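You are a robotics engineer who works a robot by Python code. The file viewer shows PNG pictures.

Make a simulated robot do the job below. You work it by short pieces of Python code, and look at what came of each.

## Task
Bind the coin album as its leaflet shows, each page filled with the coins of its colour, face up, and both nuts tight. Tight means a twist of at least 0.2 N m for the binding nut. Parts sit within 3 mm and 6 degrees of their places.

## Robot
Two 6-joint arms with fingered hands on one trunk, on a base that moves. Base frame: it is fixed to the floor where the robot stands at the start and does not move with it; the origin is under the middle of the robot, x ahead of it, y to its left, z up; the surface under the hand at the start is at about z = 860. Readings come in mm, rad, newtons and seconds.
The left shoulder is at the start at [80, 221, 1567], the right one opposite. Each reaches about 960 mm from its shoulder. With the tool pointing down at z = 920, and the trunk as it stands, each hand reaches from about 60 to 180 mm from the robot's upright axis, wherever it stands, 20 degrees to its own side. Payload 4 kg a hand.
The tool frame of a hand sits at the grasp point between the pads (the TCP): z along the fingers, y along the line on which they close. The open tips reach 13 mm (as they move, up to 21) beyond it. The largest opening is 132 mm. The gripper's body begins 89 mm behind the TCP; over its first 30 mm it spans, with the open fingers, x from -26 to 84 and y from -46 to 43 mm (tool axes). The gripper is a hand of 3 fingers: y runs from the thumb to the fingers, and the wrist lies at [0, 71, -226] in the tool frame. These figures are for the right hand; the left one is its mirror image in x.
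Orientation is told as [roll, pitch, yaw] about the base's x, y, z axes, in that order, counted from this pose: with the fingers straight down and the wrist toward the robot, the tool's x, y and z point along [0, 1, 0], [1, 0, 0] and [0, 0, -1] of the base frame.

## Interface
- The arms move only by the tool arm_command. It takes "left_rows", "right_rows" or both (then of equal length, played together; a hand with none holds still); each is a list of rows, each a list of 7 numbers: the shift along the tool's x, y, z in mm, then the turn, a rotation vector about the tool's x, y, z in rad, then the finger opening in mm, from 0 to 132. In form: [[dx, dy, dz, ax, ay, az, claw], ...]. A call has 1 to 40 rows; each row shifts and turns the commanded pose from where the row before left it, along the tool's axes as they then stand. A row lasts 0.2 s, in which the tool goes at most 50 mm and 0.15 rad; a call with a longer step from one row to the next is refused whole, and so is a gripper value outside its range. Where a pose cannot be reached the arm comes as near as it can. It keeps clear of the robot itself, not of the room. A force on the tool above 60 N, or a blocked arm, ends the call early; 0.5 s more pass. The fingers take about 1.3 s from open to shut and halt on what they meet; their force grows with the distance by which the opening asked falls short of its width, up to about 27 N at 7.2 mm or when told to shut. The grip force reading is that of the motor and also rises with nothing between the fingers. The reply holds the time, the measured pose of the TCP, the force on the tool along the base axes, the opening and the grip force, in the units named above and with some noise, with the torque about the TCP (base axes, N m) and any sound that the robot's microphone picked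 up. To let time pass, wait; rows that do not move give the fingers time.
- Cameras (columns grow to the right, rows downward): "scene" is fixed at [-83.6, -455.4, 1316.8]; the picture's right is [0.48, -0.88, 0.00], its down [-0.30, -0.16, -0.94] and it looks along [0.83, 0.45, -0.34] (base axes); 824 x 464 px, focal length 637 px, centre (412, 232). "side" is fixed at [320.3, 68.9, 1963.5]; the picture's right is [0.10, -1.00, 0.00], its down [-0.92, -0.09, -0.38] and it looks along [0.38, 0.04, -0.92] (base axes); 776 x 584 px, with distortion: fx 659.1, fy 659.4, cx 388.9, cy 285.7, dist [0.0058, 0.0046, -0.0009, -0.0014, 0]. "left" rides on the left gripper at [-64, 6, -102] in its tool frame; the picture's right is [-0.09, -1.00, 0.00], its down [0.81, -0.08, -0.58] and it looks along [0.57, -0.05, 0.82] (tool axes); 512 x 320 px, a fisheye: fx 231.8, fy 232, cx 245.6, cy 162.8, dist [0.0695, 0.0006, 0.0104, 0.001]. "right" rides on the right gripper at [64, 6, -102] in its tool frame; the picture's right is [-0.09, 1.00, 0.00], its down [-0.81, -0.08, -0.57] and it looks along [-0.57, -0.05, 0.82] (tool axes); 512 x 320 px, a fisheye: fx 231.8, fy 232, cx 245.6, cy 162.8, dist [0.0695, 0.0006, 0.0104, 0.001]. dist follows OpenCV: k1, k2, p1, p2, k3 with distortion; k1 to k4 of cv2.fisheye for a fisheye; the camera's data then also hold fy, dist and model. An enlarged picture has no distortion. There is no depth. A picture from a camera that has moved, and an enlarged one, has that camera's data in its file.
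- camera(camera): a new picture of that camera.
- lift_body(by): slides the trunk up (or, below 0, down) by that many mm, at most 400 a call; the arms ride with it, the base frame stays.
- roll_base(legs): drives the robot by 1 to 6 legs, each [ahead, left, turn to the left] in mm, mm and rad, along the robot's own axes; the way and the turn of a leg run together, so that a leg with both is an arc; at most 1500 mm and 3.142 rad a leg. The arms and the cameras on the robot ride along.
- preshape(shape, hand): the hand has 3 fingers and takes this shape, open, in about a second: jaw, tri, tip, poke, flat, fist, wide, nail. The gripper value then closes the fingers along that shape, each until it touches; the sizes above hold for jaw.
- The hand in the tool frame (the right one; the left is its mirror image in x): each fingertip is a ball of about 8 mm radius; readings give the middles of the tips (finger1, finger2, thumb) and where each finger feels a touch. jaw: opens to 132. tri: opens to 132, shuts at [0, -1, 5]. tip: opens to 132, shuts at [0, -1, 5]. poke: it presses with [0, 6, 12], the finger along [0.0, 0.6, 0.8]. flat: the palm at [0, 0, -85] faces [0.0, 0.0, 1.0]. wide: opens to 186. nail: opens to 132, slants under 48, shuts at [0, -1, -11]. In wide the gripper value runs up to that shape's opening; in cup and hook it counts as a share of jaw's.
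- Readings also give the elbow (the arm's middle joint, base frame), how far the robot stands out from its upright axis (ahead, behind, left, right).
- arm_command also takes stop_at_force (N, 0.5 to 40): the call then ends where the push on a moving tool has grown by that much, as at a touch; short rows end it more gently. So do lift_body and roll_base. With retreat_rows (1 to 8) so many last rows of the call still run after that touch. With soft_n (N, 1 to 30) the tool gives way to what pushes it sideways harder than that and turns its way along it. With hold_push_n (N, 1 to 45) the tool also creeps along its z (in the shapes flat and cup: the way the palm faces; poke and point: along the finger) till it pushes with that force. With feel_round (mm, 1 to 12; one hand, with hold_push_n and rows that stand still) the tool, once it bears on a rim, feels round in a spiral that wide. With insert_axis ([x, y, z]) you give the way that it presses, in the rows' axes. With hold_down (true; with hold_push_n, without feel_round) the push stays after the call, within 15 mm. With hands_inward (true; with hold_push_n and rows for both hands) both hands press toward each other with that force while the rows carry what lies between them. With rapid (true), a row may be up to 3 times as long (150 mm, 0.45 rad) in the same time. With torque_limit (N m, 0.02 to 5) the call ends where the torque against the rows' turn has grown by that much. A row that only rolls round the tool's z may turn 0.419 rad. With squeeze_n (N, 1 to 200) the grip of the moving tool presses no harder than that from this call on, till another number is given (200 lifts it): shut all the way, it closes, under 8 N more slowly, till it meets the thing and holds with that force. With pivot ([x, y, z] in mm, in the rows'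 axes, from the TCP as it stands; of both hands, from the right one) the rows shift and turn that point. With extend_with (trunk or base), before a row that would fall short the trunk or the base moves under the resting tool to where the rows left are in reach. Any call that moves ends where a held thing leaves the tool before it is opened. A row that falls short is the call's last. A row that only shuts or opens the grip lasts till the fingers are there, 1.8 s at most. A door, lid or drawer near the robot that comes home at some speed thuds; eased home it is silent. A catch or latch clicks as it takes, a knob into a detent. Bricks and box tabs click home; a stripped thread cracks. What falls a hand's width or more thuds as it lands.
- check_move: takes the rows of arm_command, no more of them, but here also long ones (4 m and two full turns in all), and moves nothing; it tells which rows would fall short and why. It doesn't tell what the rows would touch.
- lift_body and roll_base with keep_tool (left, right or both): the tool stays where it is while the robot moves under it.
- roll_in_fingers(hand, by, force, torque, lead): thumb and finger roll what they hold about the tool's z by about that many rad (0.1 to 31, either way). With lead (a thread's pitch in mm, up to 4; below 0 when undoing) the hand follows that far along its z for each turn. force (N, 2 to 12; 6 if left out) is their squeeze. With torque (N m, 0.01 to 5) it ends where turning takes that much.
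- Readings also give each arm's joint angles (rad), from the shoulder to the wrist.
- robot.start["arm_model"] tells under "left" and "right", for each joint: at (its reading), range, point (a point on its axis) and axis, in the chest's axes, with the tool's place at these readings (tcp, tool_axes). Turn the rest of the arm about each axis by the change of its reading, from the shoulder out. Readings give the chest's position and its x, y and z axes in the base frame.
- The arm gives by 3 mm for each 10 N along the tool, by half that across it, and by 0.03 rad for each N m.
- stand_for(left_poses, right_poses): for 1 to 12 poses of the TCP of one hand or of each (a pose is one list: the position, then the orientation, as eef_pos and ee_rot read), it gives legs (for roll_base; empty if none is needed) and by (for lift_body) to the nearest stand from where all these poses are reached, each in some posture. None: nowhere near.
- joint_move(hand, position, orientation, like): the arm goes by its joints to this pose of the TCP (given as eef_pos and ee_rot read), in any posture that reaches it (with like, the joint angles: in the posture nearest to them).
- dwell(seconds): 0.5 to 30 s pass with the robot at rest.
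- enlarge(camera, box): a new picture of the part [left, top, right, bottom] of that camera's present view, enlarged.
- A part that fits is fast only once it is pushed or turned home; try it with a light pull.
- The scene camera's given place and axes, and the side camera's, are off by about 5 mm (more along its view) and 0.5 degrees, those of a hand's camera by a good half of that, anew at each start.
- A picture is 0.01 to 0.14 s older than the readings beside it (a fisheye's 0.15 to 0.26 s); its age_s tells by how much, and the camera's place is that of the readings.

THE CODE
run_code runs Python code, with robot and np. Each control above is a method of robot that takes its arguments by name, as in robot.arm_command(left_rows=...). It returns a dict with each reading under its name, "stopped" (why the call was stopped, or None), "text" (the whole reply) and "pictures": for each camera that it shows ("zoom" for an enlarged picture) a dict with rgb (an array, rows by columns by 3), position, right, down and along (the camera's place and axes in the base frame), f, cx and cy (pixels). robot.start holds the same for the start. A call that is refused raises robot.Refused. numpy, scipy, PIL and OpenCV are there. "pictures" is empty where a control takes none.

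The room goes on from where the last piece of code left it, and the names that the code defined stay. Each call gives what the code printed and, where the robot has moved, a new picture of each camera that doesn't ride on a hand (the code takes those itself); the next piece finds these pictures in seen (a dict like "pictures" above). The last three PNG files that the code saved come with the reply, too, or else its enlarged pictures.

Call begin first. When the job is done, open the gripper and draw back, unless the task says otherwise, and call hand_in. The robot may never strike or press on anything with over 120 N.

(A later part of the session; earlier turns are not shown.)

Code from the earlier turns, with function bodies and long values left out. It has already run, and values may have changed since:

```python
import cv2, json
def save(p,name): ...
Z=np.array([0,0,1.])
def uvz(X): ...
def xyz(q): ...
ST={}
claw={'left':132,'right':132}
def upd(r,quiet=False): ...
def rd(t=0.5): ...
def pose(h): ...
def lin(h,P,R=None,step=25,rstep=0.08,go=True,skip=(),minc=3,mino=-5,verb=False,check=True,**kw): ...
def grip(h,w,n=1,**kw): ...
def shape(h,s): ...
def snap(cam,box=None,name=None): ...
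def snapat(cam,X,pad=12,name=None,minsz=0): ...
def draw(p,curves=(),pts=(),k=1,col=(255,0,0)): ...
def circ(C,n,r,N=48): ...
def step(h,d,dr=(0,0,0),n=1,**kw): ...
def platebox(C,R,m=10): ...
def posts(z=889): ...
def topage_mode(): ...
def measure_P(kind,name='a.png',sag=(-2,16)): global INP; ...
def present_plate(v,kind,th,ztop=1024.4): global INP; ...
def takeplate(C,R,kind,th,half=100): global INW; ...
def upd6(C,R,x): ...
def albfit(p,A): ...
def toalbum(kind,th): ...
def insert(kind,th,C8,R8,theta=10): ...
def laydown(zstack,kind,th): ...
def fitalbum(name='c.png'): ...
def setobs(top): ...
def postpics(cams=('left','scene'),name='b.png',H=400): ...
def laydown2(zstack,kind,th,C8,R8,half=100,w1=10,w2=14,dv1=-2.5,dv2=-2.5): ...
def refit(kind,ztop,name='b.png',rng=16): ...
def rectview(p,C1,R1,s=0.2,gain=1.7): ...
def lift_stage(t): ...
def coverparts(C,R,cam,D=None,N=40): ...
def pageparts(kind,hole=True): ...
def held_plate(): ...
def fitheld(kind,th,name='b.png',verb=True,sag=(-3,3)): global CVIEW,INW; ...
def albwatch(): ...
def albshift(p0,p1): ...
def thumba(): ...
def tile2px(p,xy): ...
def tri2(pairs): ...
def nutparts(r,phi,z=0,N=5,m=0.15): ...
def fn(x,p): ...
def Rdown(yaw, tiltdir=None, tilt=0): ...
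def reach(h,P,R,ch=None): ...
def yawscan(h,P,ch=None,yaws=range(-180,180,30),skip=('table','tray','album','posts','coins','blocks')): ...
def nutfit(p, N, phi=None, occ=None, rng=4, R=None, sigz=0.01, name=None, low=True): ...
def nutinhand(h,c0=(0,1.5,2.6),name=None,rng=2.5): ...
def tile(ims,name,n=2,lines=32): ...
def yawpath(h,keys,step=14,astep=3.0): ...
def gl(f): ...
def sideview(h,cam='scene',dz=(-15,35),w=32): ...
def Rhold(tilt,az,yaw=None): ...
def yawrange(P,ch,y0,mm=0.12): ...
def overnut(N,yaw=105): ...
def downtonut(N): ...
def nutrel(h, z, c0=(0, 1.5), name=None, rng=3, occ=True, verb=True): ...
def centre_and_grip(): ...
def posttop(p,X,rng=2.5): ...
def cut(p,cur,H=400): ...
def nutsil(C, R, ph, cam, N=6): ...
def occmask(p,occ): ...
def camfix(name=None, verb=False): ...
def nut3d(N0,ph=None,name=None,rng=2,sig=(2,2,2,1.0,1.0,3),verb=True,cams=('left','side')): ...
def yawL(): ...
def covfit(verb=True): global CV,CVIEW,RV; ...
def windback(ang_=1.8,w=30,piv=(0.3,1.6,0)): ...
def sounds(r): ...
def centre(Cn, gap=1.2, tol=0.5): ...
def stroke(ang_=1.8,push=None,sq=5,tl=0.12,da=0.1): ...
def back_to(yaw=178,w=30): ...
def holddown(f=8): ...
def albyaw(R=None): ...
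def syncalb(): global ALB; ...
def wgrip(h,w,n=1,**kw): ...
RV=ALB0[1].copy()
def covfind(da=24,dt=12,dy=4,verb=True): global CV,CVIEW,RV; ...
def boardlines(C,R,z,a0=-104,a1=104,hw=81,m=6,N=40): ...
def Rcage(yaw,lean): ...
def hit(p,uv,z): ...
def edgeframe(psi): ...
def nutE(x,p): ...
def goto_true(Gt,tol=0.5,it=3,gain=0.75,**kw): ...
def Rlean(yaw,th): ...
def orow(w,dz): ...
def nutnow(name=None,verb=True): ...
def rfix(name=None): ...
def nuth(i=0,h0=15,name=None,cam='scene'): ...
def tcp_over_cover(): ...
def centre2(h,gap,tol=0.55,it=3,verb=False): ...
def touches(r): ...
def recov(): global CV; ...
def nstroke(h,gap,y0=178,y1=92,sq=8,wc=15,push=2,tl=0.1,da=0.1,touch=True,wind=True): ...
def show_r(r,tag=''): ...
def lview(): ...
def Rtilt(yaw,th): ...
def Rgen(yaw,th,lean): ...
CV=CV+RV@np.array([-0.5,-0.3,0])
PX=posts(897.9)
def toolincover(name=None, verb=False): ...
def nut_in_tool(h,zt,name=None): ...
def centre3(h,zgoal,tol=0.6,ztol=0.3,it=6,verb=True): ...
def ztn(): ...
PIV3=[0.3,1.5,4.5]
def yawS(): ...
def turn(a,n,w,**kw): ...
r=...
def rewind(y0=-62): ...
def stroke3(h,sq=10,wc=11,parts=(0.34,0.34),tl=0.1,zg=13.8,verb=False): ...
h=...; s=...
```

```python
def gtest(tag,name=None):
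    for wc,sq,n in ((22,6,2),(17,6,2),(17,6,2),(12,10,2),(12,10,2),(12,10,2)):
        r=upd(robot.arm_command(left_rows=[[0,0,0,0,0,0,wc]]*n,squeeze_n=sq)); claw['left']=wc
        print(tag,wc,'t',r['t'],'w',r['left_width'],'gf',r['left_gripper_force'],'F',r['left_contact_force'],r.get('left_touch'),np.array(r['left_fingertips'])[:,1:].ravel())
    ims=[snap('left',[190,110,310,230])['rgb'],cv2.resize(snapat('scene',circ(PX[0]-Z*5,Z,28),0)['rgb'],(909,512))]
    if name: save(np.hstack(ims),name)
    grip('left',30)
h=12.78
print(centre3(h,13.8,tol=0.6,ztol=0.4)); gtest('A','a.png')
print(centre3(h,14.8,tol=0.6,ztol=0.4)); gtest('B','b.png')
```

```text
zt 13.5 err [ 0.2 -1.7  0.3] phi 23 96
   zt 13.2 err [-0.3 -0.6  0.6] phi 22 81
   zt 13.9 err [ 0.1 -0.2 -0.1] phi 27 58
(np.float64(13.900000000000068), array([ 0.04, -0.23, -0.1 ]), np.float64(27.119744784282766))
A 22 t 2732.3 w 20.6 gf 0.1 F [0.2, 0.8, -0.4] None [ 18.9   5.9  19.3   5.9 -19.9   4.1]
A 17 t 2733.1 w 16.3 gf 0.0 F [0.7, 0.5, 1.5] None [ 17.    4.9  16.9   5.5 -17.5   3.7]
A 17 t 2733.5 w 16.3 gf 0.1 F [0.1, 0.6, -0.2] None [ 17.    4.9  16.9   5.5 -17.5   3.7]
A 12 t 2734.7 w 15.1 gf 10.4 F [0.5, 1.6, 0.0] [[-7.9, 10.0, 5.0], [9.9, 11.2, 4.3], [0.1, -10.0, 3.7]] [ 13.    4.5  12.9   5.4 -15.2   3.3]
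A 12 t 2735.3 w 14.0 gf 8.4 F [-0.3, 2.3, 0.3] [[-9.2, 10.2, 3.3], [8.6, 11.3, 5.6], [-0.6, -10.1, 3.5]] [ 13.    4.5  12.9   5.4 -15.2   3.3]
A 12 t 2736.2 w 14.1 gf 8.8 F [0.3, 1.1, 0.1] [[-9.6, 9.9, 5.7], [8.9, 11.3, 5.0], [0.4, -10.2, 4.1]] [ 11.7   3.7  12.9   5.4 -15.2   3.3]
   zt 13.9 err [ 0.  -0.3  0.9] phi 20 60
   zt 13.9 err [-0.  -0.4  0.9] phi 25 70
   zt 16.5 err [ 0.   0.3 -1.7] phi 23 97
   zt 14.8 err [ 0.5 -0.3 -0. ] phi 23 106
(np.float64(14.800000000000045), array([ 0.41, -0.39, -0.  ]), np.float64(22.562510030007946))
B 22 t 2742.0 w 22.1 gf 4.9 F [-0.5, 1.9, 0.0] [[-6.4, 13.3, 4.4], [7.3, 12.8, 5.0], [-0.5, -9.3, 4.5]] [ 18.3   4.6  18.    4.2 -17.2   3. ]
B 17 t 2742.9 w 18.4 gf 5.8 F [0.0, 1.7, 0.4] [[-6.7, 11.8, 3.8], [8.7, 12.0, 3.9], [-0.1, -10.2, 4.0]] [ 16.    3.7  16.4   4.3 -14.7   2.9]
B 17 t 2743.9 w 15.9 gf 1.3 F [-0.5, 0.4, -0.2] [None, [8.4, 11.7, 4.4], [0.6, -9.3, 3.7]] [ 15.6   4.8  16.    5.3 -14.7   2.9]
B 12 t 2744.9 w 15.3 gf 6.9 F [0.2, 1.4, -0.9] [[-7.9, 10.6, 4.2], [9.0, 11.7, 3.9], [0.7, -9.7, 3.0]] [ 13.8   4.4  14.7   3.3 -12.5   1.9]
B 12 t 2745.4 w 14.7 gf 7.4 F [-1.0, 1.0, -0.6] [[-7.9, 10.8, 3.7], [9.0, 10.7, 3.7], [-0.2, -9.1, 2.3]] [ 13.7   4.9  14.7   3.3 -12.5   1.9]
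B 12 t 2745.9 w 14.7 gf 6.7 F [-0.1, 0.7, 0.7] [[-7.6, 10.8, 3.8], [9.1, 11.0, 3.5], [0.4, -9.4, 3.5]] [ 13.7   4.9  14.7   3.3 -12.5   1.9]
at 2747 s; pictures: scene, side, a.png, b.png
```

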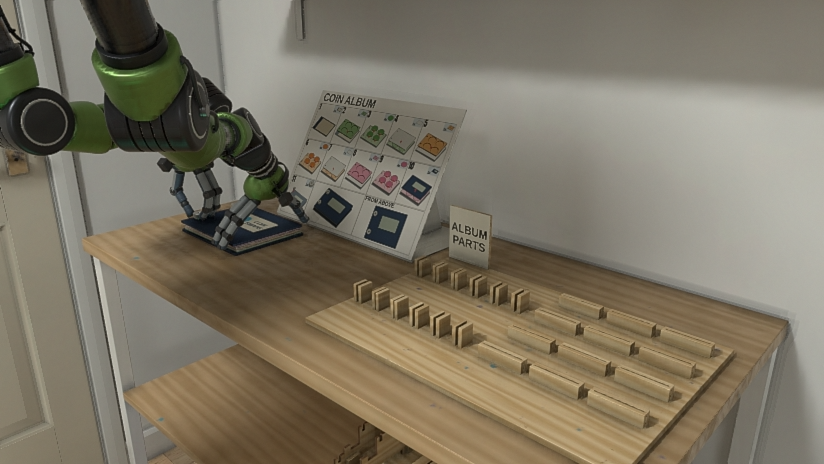

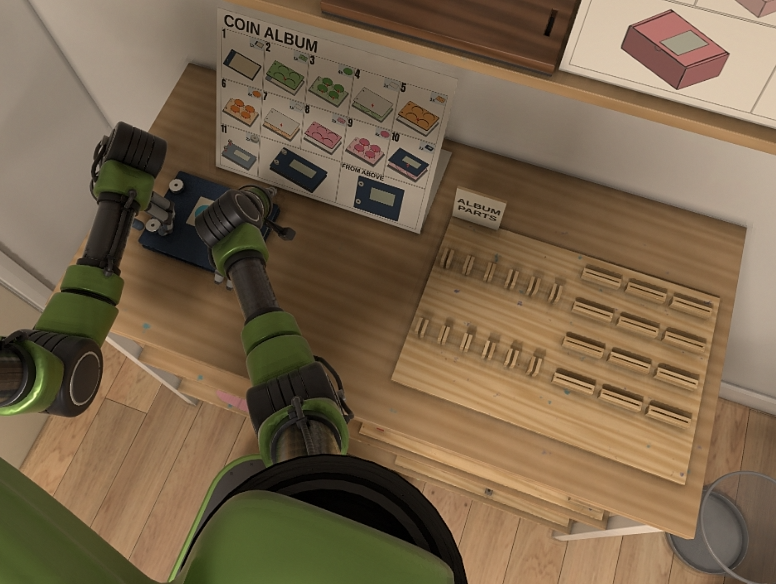

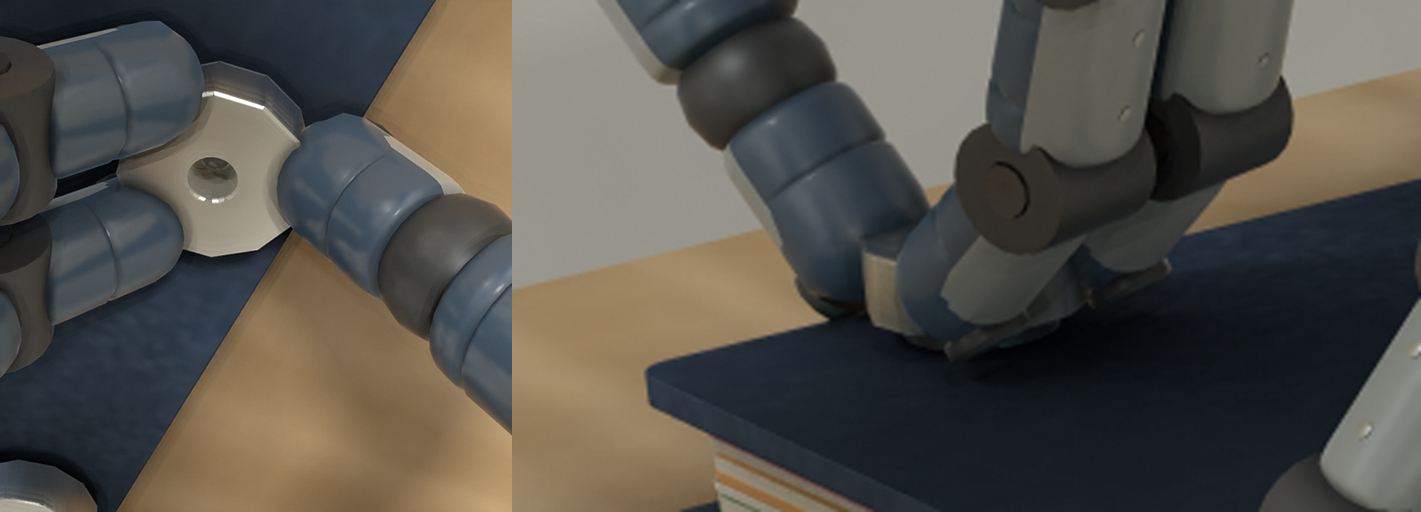

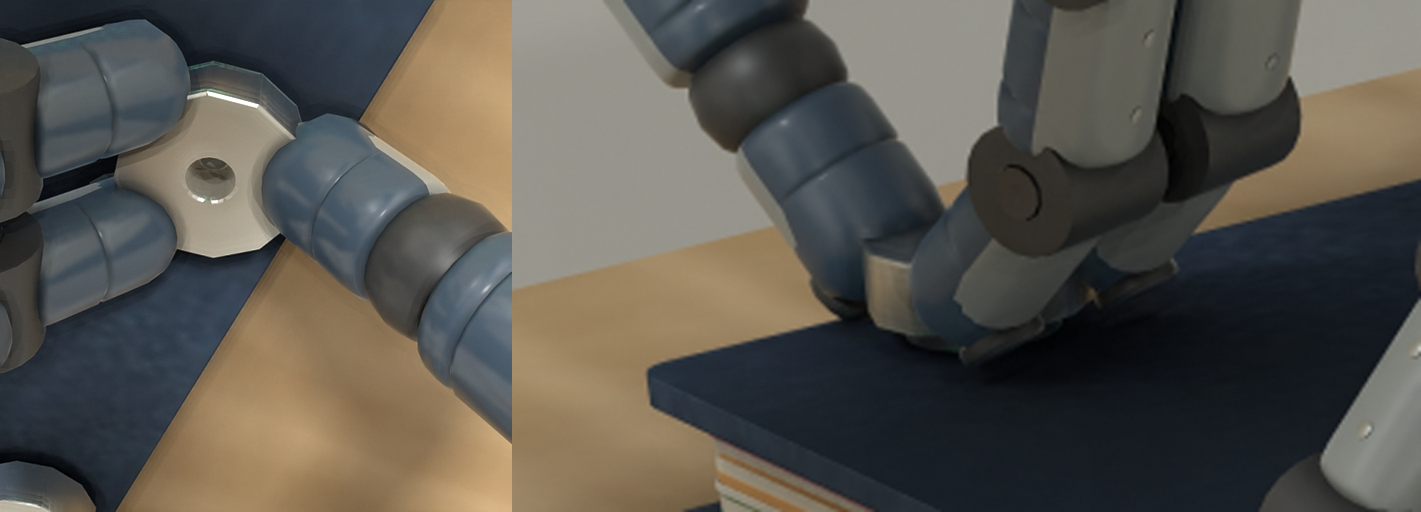

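```python
def stroke3(h,sq=10,wc=11,parts=(0.27,0.27,0.26),tl=0.1,zg=13.6,verb=False,tq=0.09):
    zt,e,ph=centre3(h,zg,tol=0.9,ztol=0.4,verb=verb,it=5); print('start zt',round(zt,2),'err',uvz(e).round(1),'phi',round(ph),'yaw',round(yawS()))
    r=upd(robot.arm_command(left_rows=[[0,0,0,0,0,0,wc]]*3,squeeze_n=sq)); claw['left']=wc; show_r(r,'grip')
    for a in parts:
        r=turn(a,4,wc,torque_limit=tl); show_r(r,round(yawS()))
        if r['stopped']: return 'stopped'
        if r['left_wrist_torque'][2]>tq: return 'torque'
        if np.abs(r['left_contact_force']).max()>6: return 'force'
    return 'ok'
h=12.78
for k in range(4):
    rewind(-67); s=stroke3(h); print(s); h-=0.127
    if s!='ok': break
if s=='ok': grip('left',30)
save(snapat('scene',circ(PX[0]-Z*5,Z,35),0),'c.png')
```

```text
start zt 12.2 err [-0.8  0.1  1.4] phi 30 yaw -67
grip t 2755.6 w 12.4 gf 7.9 F [-1.1, 2.0, 0.3] T [-0.02, 0.02, -0.03] z 898.2 [3.6, 4.5, 3.1] RF [0.2, -0.4, 0.4]  []
-82 t 2757.0 w 11.1 gf 2.0 F [1.2, 0.4, 1.3] T [-0.11, 0.03, 0.03] z 899.1 [5.5, 4.7, 3.5] RF [-0.1, -0.9, 0.6]  []
-98 t 2759.0 w 12.2 gf 3.0 F [0.4, 0.6, 0.7] T [-0.04, 0.01, 0.01] z 897.8 [5.4, 4.8, 12.4] RF [0.4, -0.2, -0.3]  []
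-113 t 2760.4 w 12.8 gf 4.3 F [0.6, -2.3, 1.0] T [-0.05, 0.07, 0.01] z 898.2 [5.4, 4.6, 8.6] RF [-0.3, -0.2, 0.0]  []
ok
start zt 13.9 err [-0.1 -0.8 -0.3] phi 12 yaw -67
grip t 2767.2 w 14.0 gf 9.8 F [-0.2, 3.9, -0.3] T [0.0, 0.02, 0.02] z 898.5 [3.9, 5.1, 2.3] RF [0.2, 0.4, 0.0]  []
-83 t 2768.4 w 13.9 gf 10.4 F [-0.3, 0.4, -0.8] T [0.0, 0.03, -0.01] z 898.4 [4.5, 4.5, 2.5] RF [-0.2, 1.1, -0.3]  []
-98 t 2769.8 w 13.3 gf 8.4 F [1.1, 0.3, -0.3] T [0.01, -0.02, 0.05] z 898.0 [4.2, 5.2, 3.2] RF [-0.1, 0.2, -0.4]  []
-113 t 2770.9 w 13.3 gf 8.9 F [0.3, -0.7, 0.5] T [-0.01, 0.01, 0.01] z 898.0 [4.6, 4.6, 3.2] RF [-0.4, 0.1, 0.0]  []
ok
start zt 13.9 err [ 0.4 -0.3 -0.3] phi 28 yaw -67
grip t 2777.3 w 15.2 gf 7.1 F [1.1, 1.9, -0.5] T [-0.02, 0.0, -0.03] z 898.6 [6.5, 3.8, 3.2] RF [-0.3, 0.0, 0.2]  []
-83 t 2778.7 w 15.6 gf 7.3 F [1.5, 1.2, 0.4] T [-0.01, 0.01, 0.01] z 898.4 [3.9, 7.2, 3.3] RF [-0.5, -0.5, 0.6]  []
-98 t 2780.1 w 14.2 gf 7.0 F [1.3, -1.8, 0.1] T [0.0, -0.01, 0.0] z 899.6 [7.8, 7.2, 3.0] RF [-0.2, 0.6, -0.4]  []
-113 t 2781.5 w 10.1 gf 0.7 F [-0.2, -0.3, 0.3] T [-0.05, 0.06, 0.0] z 899.7 [4.9, 4.3, 3.1] RF [0.0, -0.5, -0.1]  []
ok
start zt 14.2 err [-0.  -1.  -0.6] phi 11 yaw -67
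grip t 2791.1 w 16.4 gf 10.0 F [-0.3, 1.9, 0.1] T [-0.01, 0.01, -0.01] z 898.3 [4.9, 4.0, 3.7] RF [-0.3, 0.2, 0.7]  []
-82 t 2792.3 w 14.5 gf 10.0 F [1.2, 1.2, -0.3] T [0.04, 0.0, 0.05] z 898.7 [4.0, 6.7, 3.9] RF [-0.1, 0.2, 0.1]  []
-98 t 2793.6 w 14.6 gf 10.0 F [1.6, 0.6, -0.1] T [-0.03, 0.04, 0.03] z 897.9 [3.7, 6.4, 3.6] RF [0.3, 0.3, 1.0]  []
-113 t 2794.9 w 15.1 gf 9.5 F [1.6, -0.6, 0.1] T [0.0, 0.0, 0.02] z 898.2 [4.3, 6.3, 2.6] RF [0.1, 0.5, -0.1]  []
ok
at 2796 s; pictures: scene, side, c.png
```

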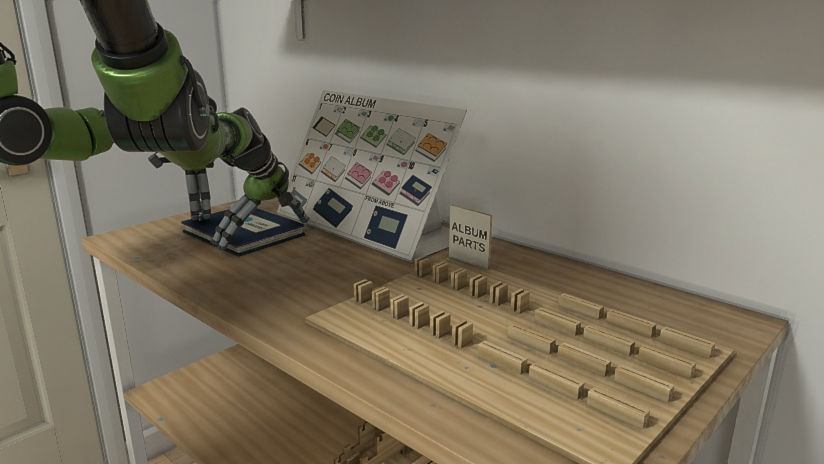

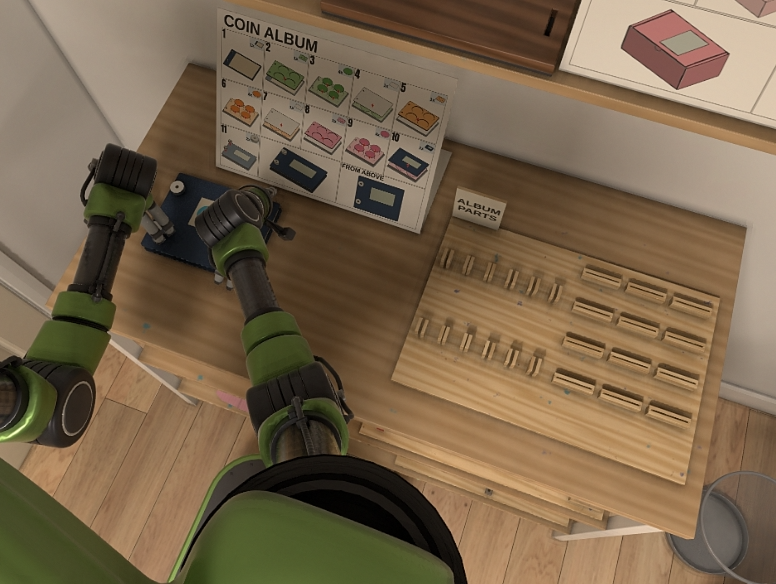

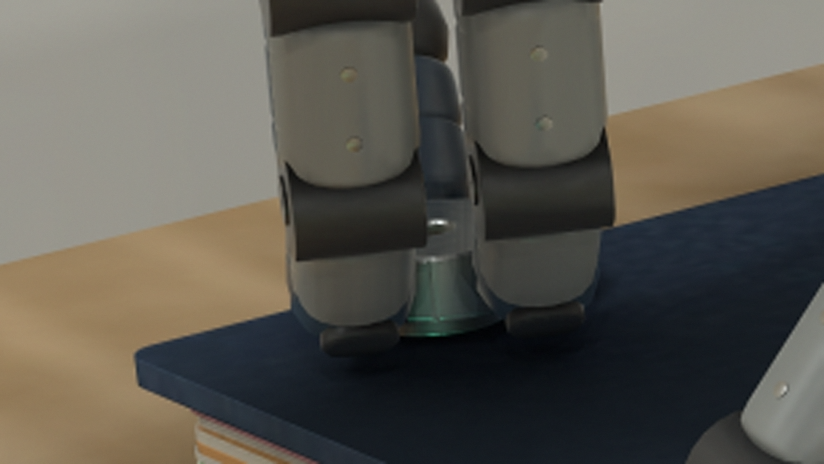

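```python
rewind(-67); r=step('left',Z*22,n=3); rd()
CV=CV+RV@np.array([4,-1,0]); covfit(); covfit(); syncalb()
print(nuth(0,12.4,'a.png','right'),nuth(1,12.4,'b.png','right'))
PX=posts(897.9); save(snapat('scene',circ(PX[0]-Z*8,Z,22),0),'c.png')
```

```text
cover [721.03 650.45] yaw 0.32 50 0.07
  cover [721.02 650.46] yaw 0.32 50 0.08
(12.11, -0.15, array([-1. , -0.6]), 53, 50) (12.03, -0.2, array([-0.5, -0.2]), 49, 51)
at 2801 s; pictures: scene, side, a.png, b.png, c.png
```

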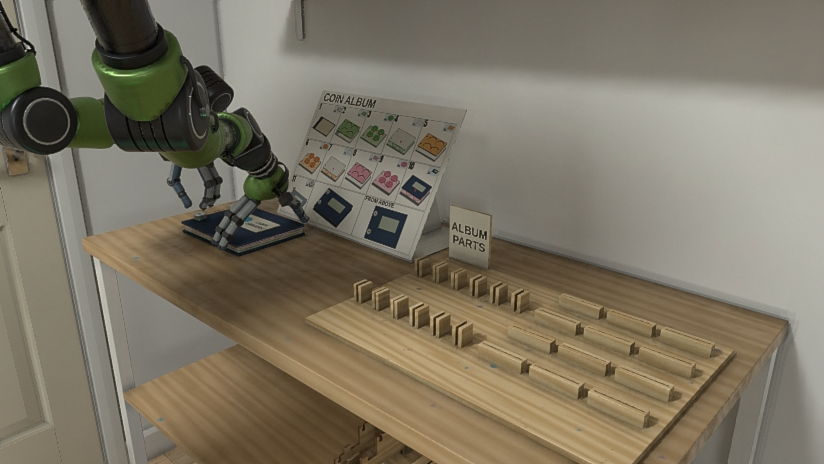

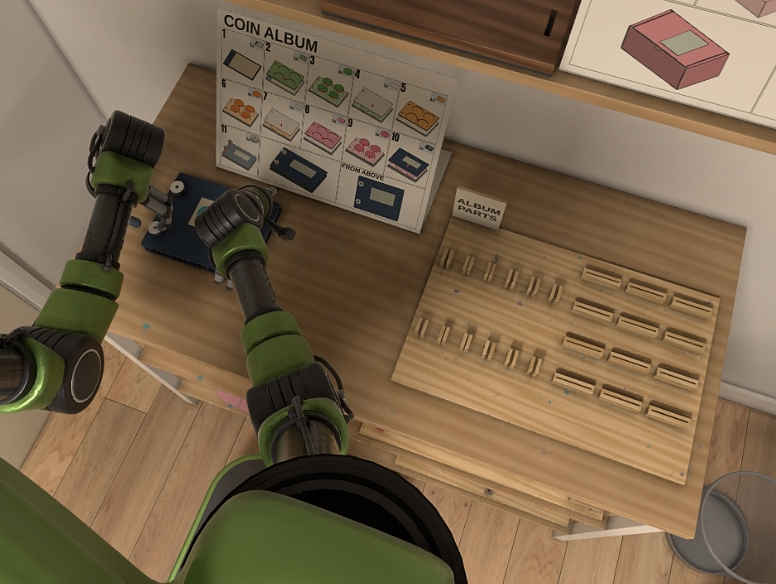

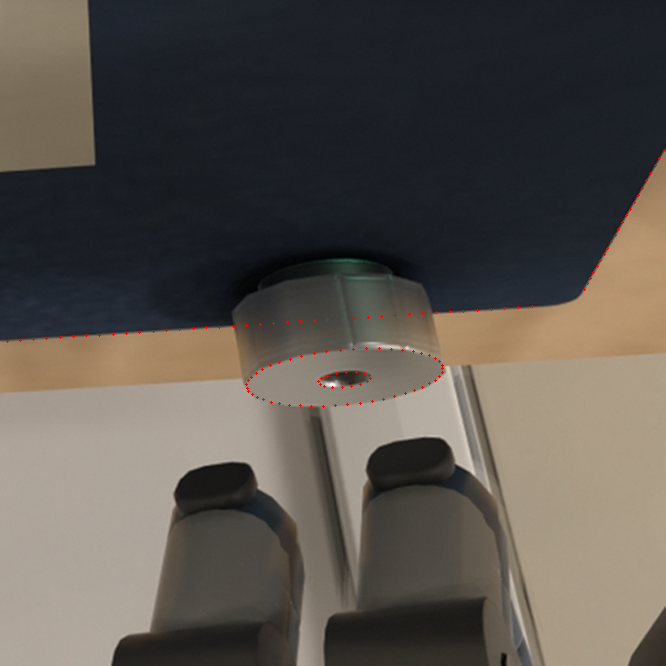

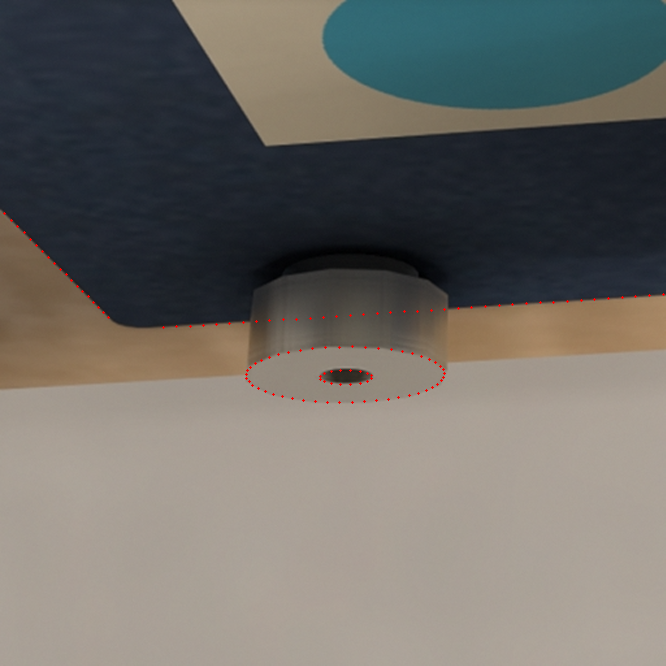

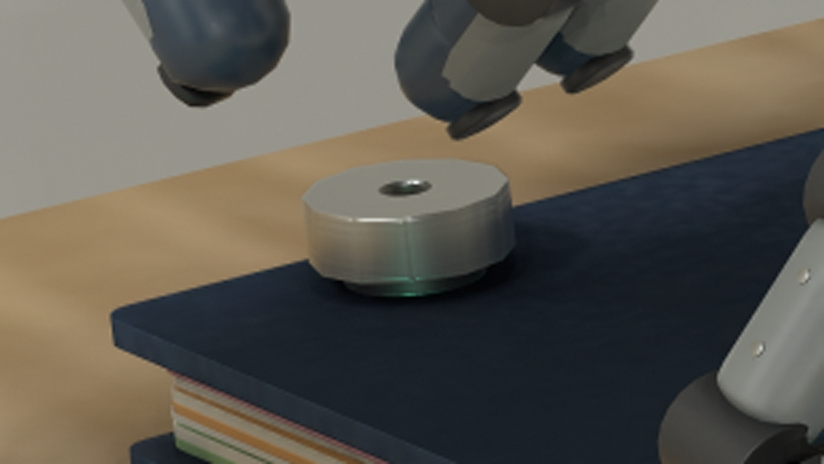

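```python
h=12.2
centre3(h,19,tol=1.0,ztol=2,verb=False)
for k in range(3):
    if k: rewind(-67)
    s=stroke3(h); print(s); h=max(h-0.1,12)
    if s!='ok': break
if s=='ok': grip('left',30)
save(snapat('scene',circ(PX[0]-Z*5,Z,35),0),'c.png')
```

```text
start zt 14.4 err [ 0.5 -0.7 -0.8] phi 2 yaw -67
grip t 2809.8 w 16.6 gf 8.0 F [1.0, -0.8, -0.3] T [0.02, -0.03, 0.0] z 898.5 [4.7, 4.7, 3.7] RF [-0.3, -1.3, 0.1]  []
-82 t 2811.0 w 15.0 gf 9.8 F [1.0, 0.8, 0.0] T [0.0, 0.02, 0.04] z 898.8 [4.6, 5.2, 4.0] RF [0.3, -0.1, -0.1]  []
-98 t 2812.2 w 14.1 gf 9.5 F [1.5, 0.3, 0.0] T [-0.01, -0.05, 0.01] z 899.0 [4.1, 5.3, 3.9] RF [0.2, 1.1, 0.2]  []
-113 t 2813.4 w 14.4 gf 10.0 F [2.3, -0.6, -0.1] T [0.02, -0.03, 0.05] z 899.0 [4.9, 5.8, 3.8] RF [-0.1, -0.1, -1.2]  []
ok
start zt 13.4 err [-0.1 -0.2  0.2] phi 17 yaw -67
grip t 2820.7 w 12.6 gf 8.7 F [0.9, 1.6, 0.3] T [-0.01, -0.01, 0.0] z 898.0 [3.7, 5.0, 3.7] RF [-0.6, 0.2, 0.6]  []
-83 t 2822.1 w 12.4 gf 3.3 F [0.1, -0.5, 0.3] T [0.02, 0.02, 0.0] z 898.2 [5.6, 5.1, 2.6] RF [0.3, -0.4, 0.0]  []
-98 t 2823.4 w 12.0 gf 3.8 F [0.1, 0.1, -0.8] T [0.0, 0.0, 0.02] z 899.0 [5.1, 4.4, 3.8] RF [0.1, -0.1, 0.4]  []
-113 t 2824.8 w 12.0 gf 3.3 F [0.9, -1.0, -0.2] T [0.02, 0.01, -0.03] z 898.9 [7.1, 5.6, 4.0] RF [-0.4, 0.7, 0.2]  []
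ok
start zt 13.2 err [-0.4  0.2  0.4] phi 1 yaw -67
grip t 2831.7 w 13.4 gf 6.9 F [-2.0, 0.1, 4.0] T [0.13, -0.06, -0.03] z 898.2 [4.3, 5.5, 3.4] RF [-0.5, 0.6, -0.3]  []
-83 t 2833.1 w 12.0 gf 2.8 F [-0.8, -0.6, -0.2] T [-0.01, -0.02, -0.03] z 899.1 [4.2, 4.4, 3.3] RF [-0.2, 0.8, -1.1]  []
-98 t 2835.2 w 13.0 gf 3.6 F [0.7, 0.7, 6.0] T [0.02, -0.01, 0.0] z 898.7 [5.3, 5.3, 3.8] RF [-0.3, -0.2, 0.5]  []
-113 t 2836.6 w 11.7 gf 2.2 F [-0.9, -1.2, 5.1] T [0.0, -0.03, 0.02] z 897.2 None RF [-0.3, 0.1, -0.1]  []
ok
at 2838 s; pictures: scene, side, c.png
```

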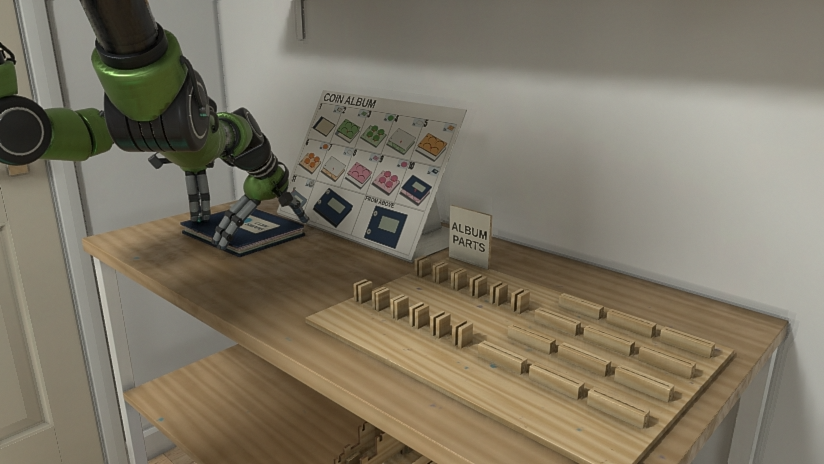

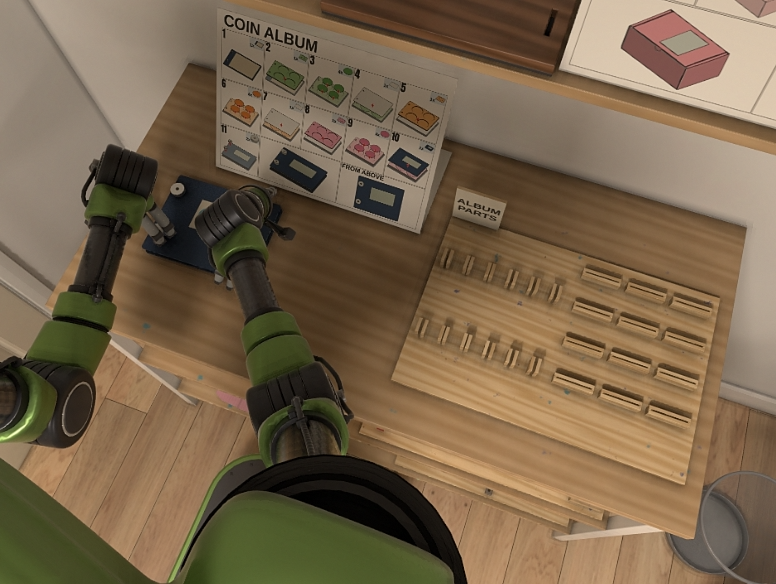

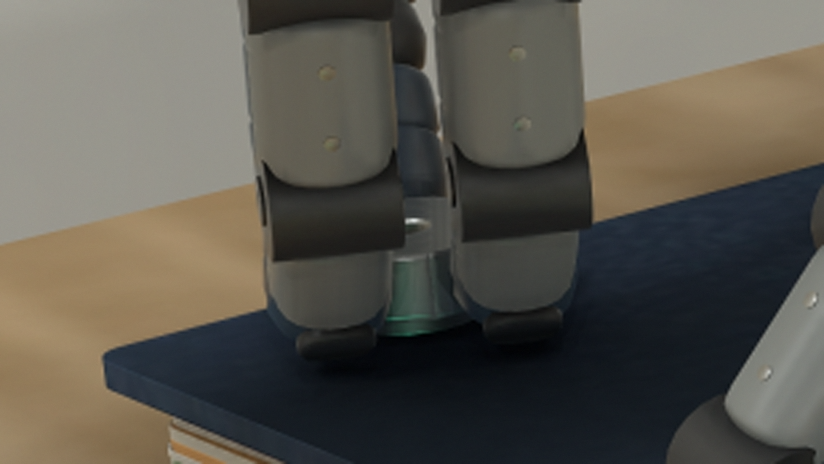

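```python
rewind(-67); r=step('left',Z*22,n=3); rd()
covfit(); covfit(); syncalb()
print(nuth(0,12.0,'a.png','right'),nuth(1,12.0,None,'right'))
PX=posts(897.9); save(snapat('scene',circ(PX[0]-Z*8,Z,22),0),'c.png'); save(snapat('scene',platebox(CV,RV,10),0),'b.png')
```

```text
cover [717.16 646.71] yaw 0.8 51 0.17
  cover [717.15 646.71] yaw 0.8 51 0.15
(11.97, -1.02, array([-0.6, -0.4]), 52, 53) (12.4, -0.68, array([-0.4, -0. ]), 48, 51)
at 2843 s; pictures: scene, side, a.png, c.png, b.png
```

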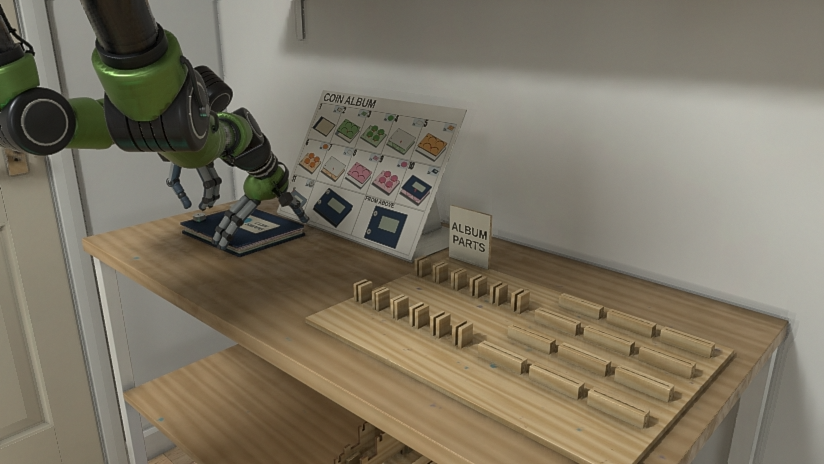

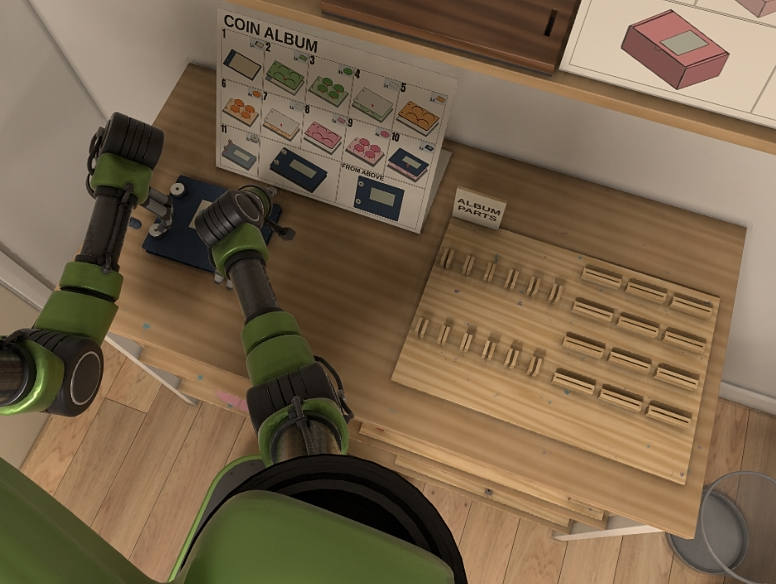

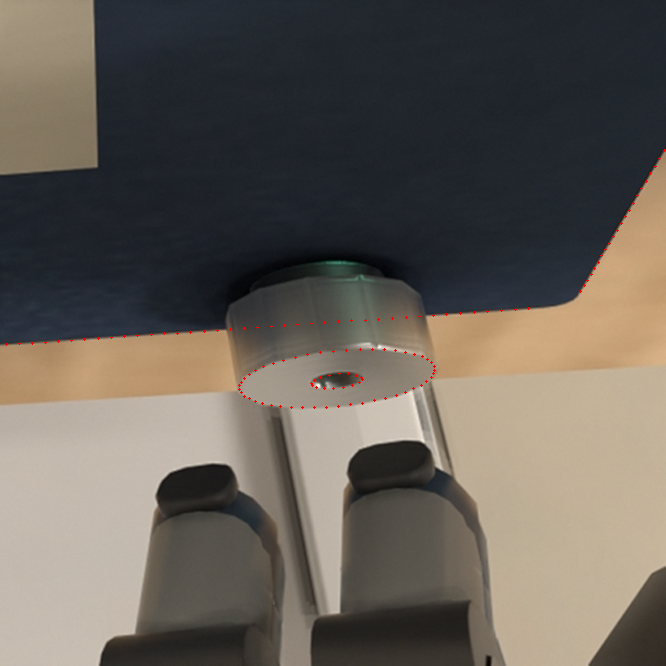

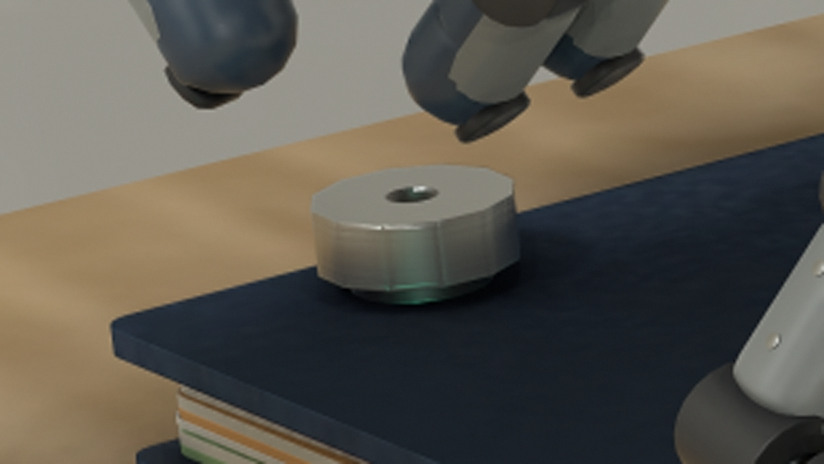

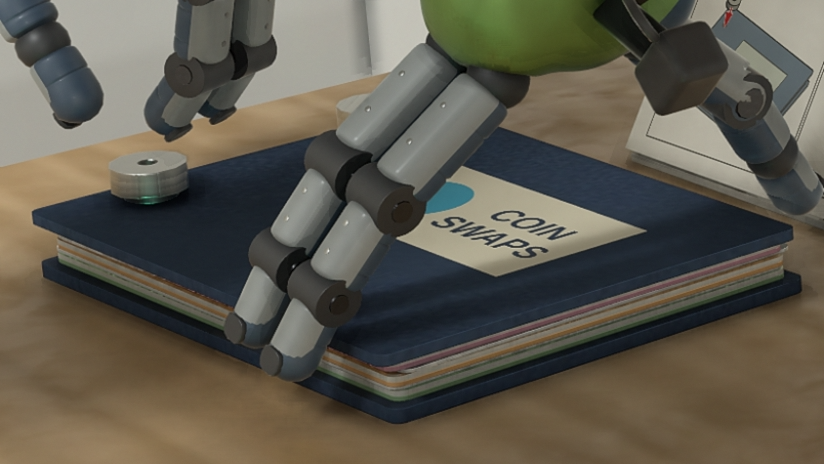

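```python
ims=[]
for c in ([-104,-81],[104,-81],[104,81]):
    Xc=CV+RV@np.array([*c,-10]); p=snapat('scene',np.array([Xc+xyz([a,b,z]) for a in(-12,12) for b in(-12,12) for z in(-14,14)]),0)
    ims.append(cut(p,[],600))
save(np.hstack(ims),'a.png')
save(snapat('right',np.array([CV+RV@np.array([104,t,z]) for t in(-85,0) for z in(0,-22)]),2),'b.png')
save(snapat('right',np.array([CV+RV@np.array([104,t,z]) for t in(85,0) for z in(0,-22)]),2),'c.png')
```

```text
at 2843 s; pictures: a.png, b.png, c.png
```

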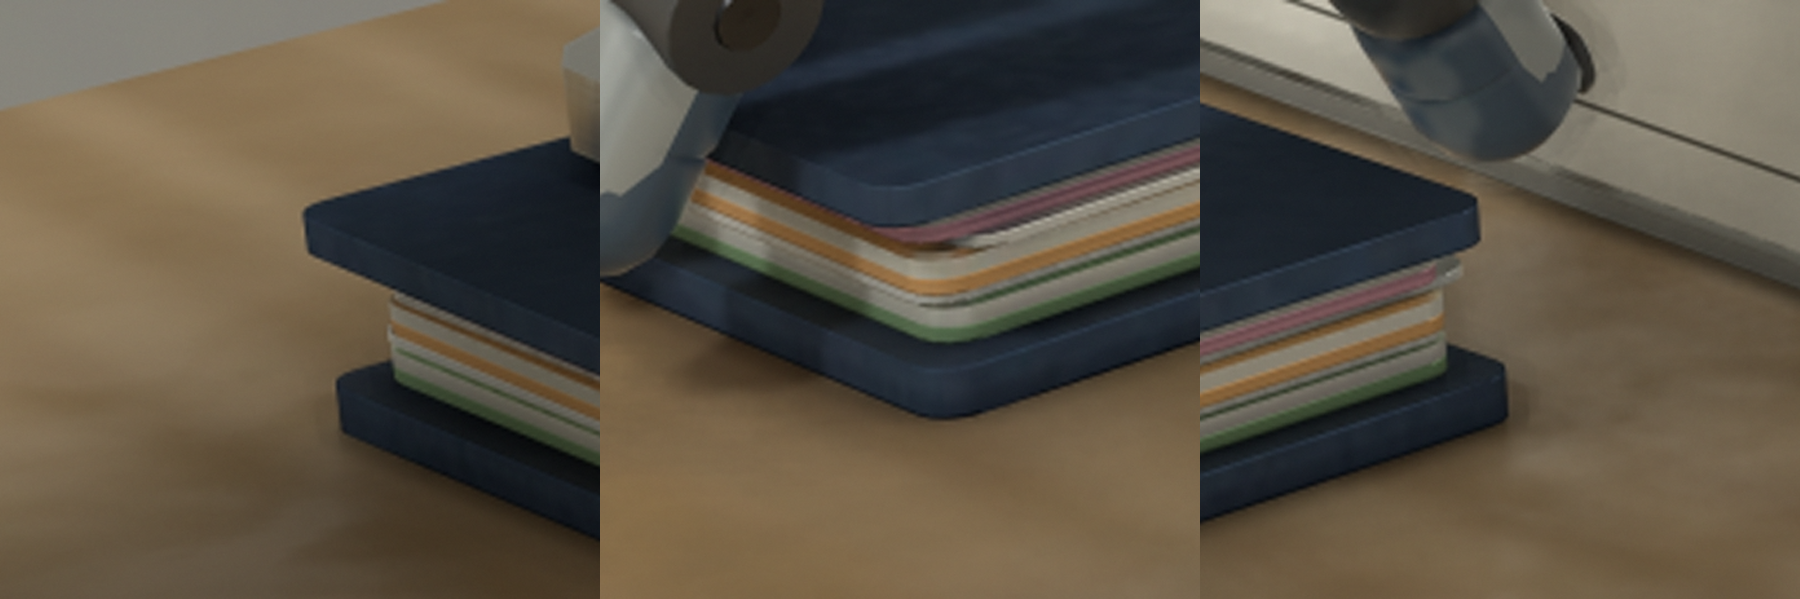

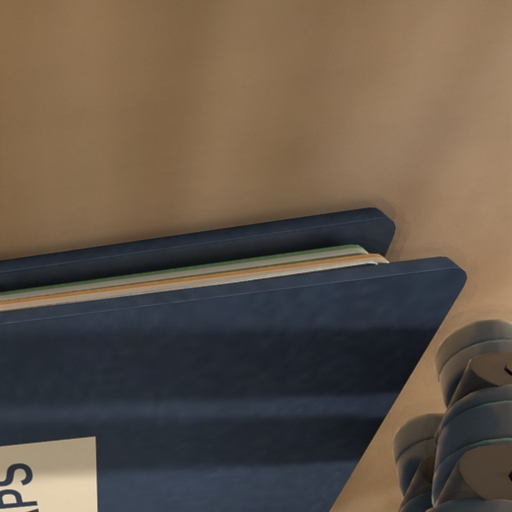

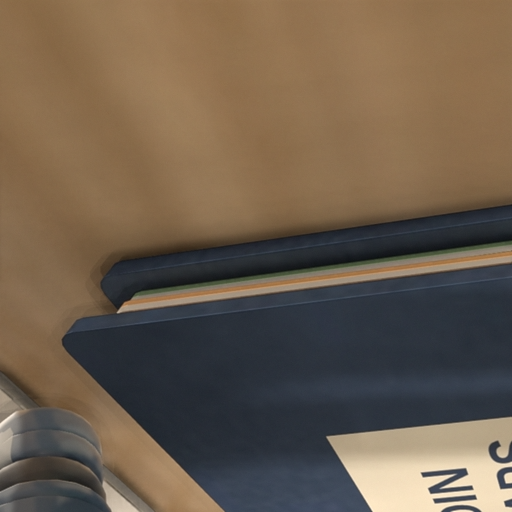

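```python
h=12.0
centre3(h,19,tol=1.0,ztol=2,verb=False)
def stroke3(h,sq=10,wc=11,parts=(0.27,0.27,0.26),tl=0.1,zg=14.15,verb=False,tq=0.09):
    zt,e,ph=centre3(h,zg,tol=0.9,ztol=0.36,verb=verb,it=8); print('start zt',round(zt,2),'err',uvz(e).round(1),'phi',round(ph),'yaw',round(yawS()))
    r=upd(robot.arm_command(left_rows=[[0,0,0,0,0,0,wc]]*3,squeeze_n=sq)); claw['left']=wc; show_r(r,'grip')
    for a in parts:
        r=turn(a,4,wc,torque_limit=tl); show_r(r,round(yawS()))
        if r['stopped']: return 'stopped'
        if r['left_wrist_torque'][2]>tq: return 'torque'
        if np.abs(r['left_contact_force']).max()>6: return 'force'
    return 'ok'
for k in range(3):
    if k: rewind(-67)
    s=stroke3(h); print(s)
    if s!='ok': break
if s=='ok': grip('left',30)
save(snapat('scene',circ(PX[0]-Z*5,Z,35),0),'c.png')
```

```text
start zt 13.8 err [-0.5  0.3  0.3] phi 14 yaw -68
grip t 2855.1 w 12.8 gf 6.8 F [-0.6, 1.4, 0.3] T [0.0, 0.0, 0.01] z 898.4 [3.5, 4.2, 2.6] RF [0.3, 0.4, 0.2]  []
-83 t 2857.3 w 10.8 gf 2.8 F [-0.1, 0.3, 9.2] T [0.25, -0.05, 0.06] z 897.9 None RF [0.3, -0.3, -0.6]  []
force
at 2857 s; pictures: scene, side, c.png
```

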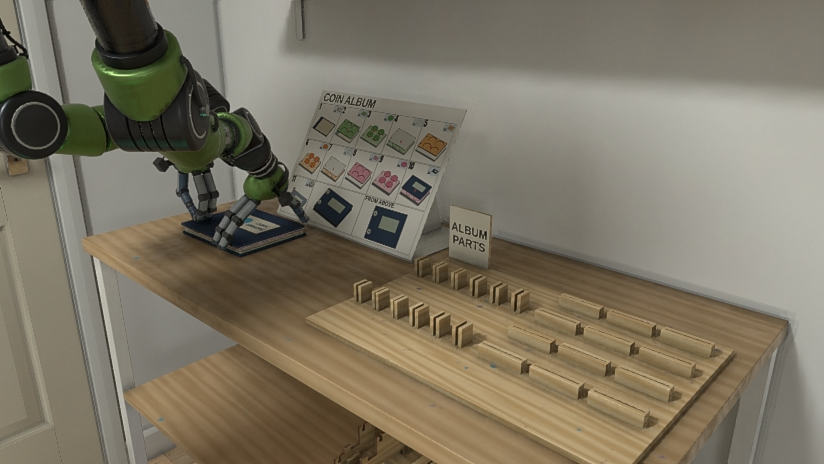

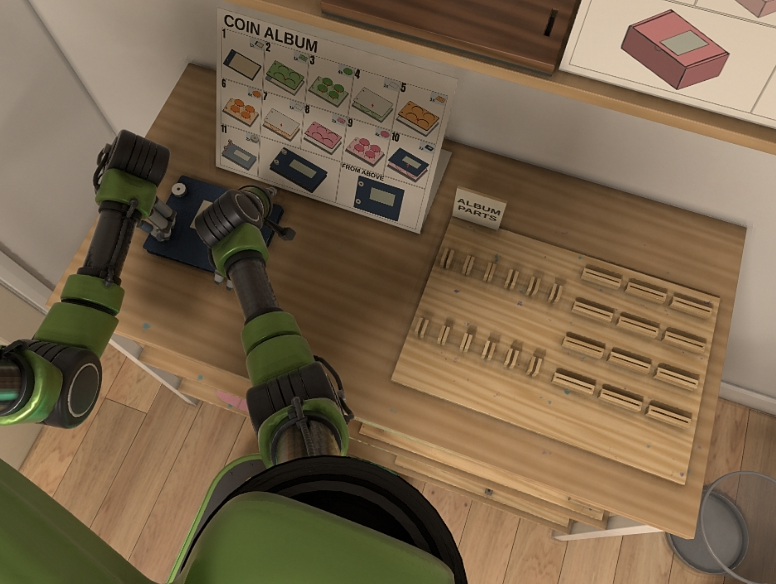

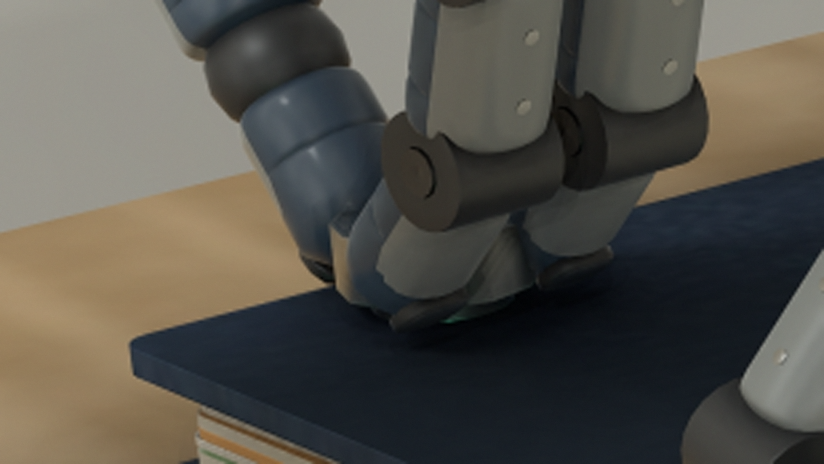

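```python
grip('left',30); r=step('left',Z*30,n=4); rd()
P,R=pose('left'); lin('left',P,Rdown(-60),check=False); rd()
shape('left','nail'); ims=[]
for w in (48,36,28,22,14):
    grip('left',w); rd(); print(w,ST['left_width'],ST['left_fingertips'])
    P,R=pose('left'); p=snapat('scene',np.array([P+xyz([s1*26,s2*26,z_]) for s1 in (-1,1) for s2 in (-1,1) for z_ in (-15,25)]),0)
    ims.append(cv2.resize(draw(p,[],[P+R@np.array(t) for t in ST['left_fingertips']]+[P]),None,fx=0.75,fy=0.75))
tile(ims,'a.png',n=3,lines=0)
```

```text
48 47.6 [[-12.1, 31.9, -11.3], [11.4, 31.1, -11.1], [0.1, -33.2, -11.2]]
36 36.2 [[-12.2, 26.1, -10.2], [12.0, 25.7, -11.3], [0.2, -27.1, -12.8]]
28 27.4 [[-11.5, 21.9, -11.4], [12.6, 22.0, -11.0], [-0.8, -23.8, -11.2]]
22 22.4 [[-12.0, 18.7, -11.0], [11.7, 18.6, -11.0], [-0.2, -20.0, -12.1]]
14 13.7 [[-12.2, 15.0, -10.2], [11.7, 15.4, -10.3], [-0.1, -15.7, -12.2]]
at 2874 s; pictures: scene, side, a.png
```

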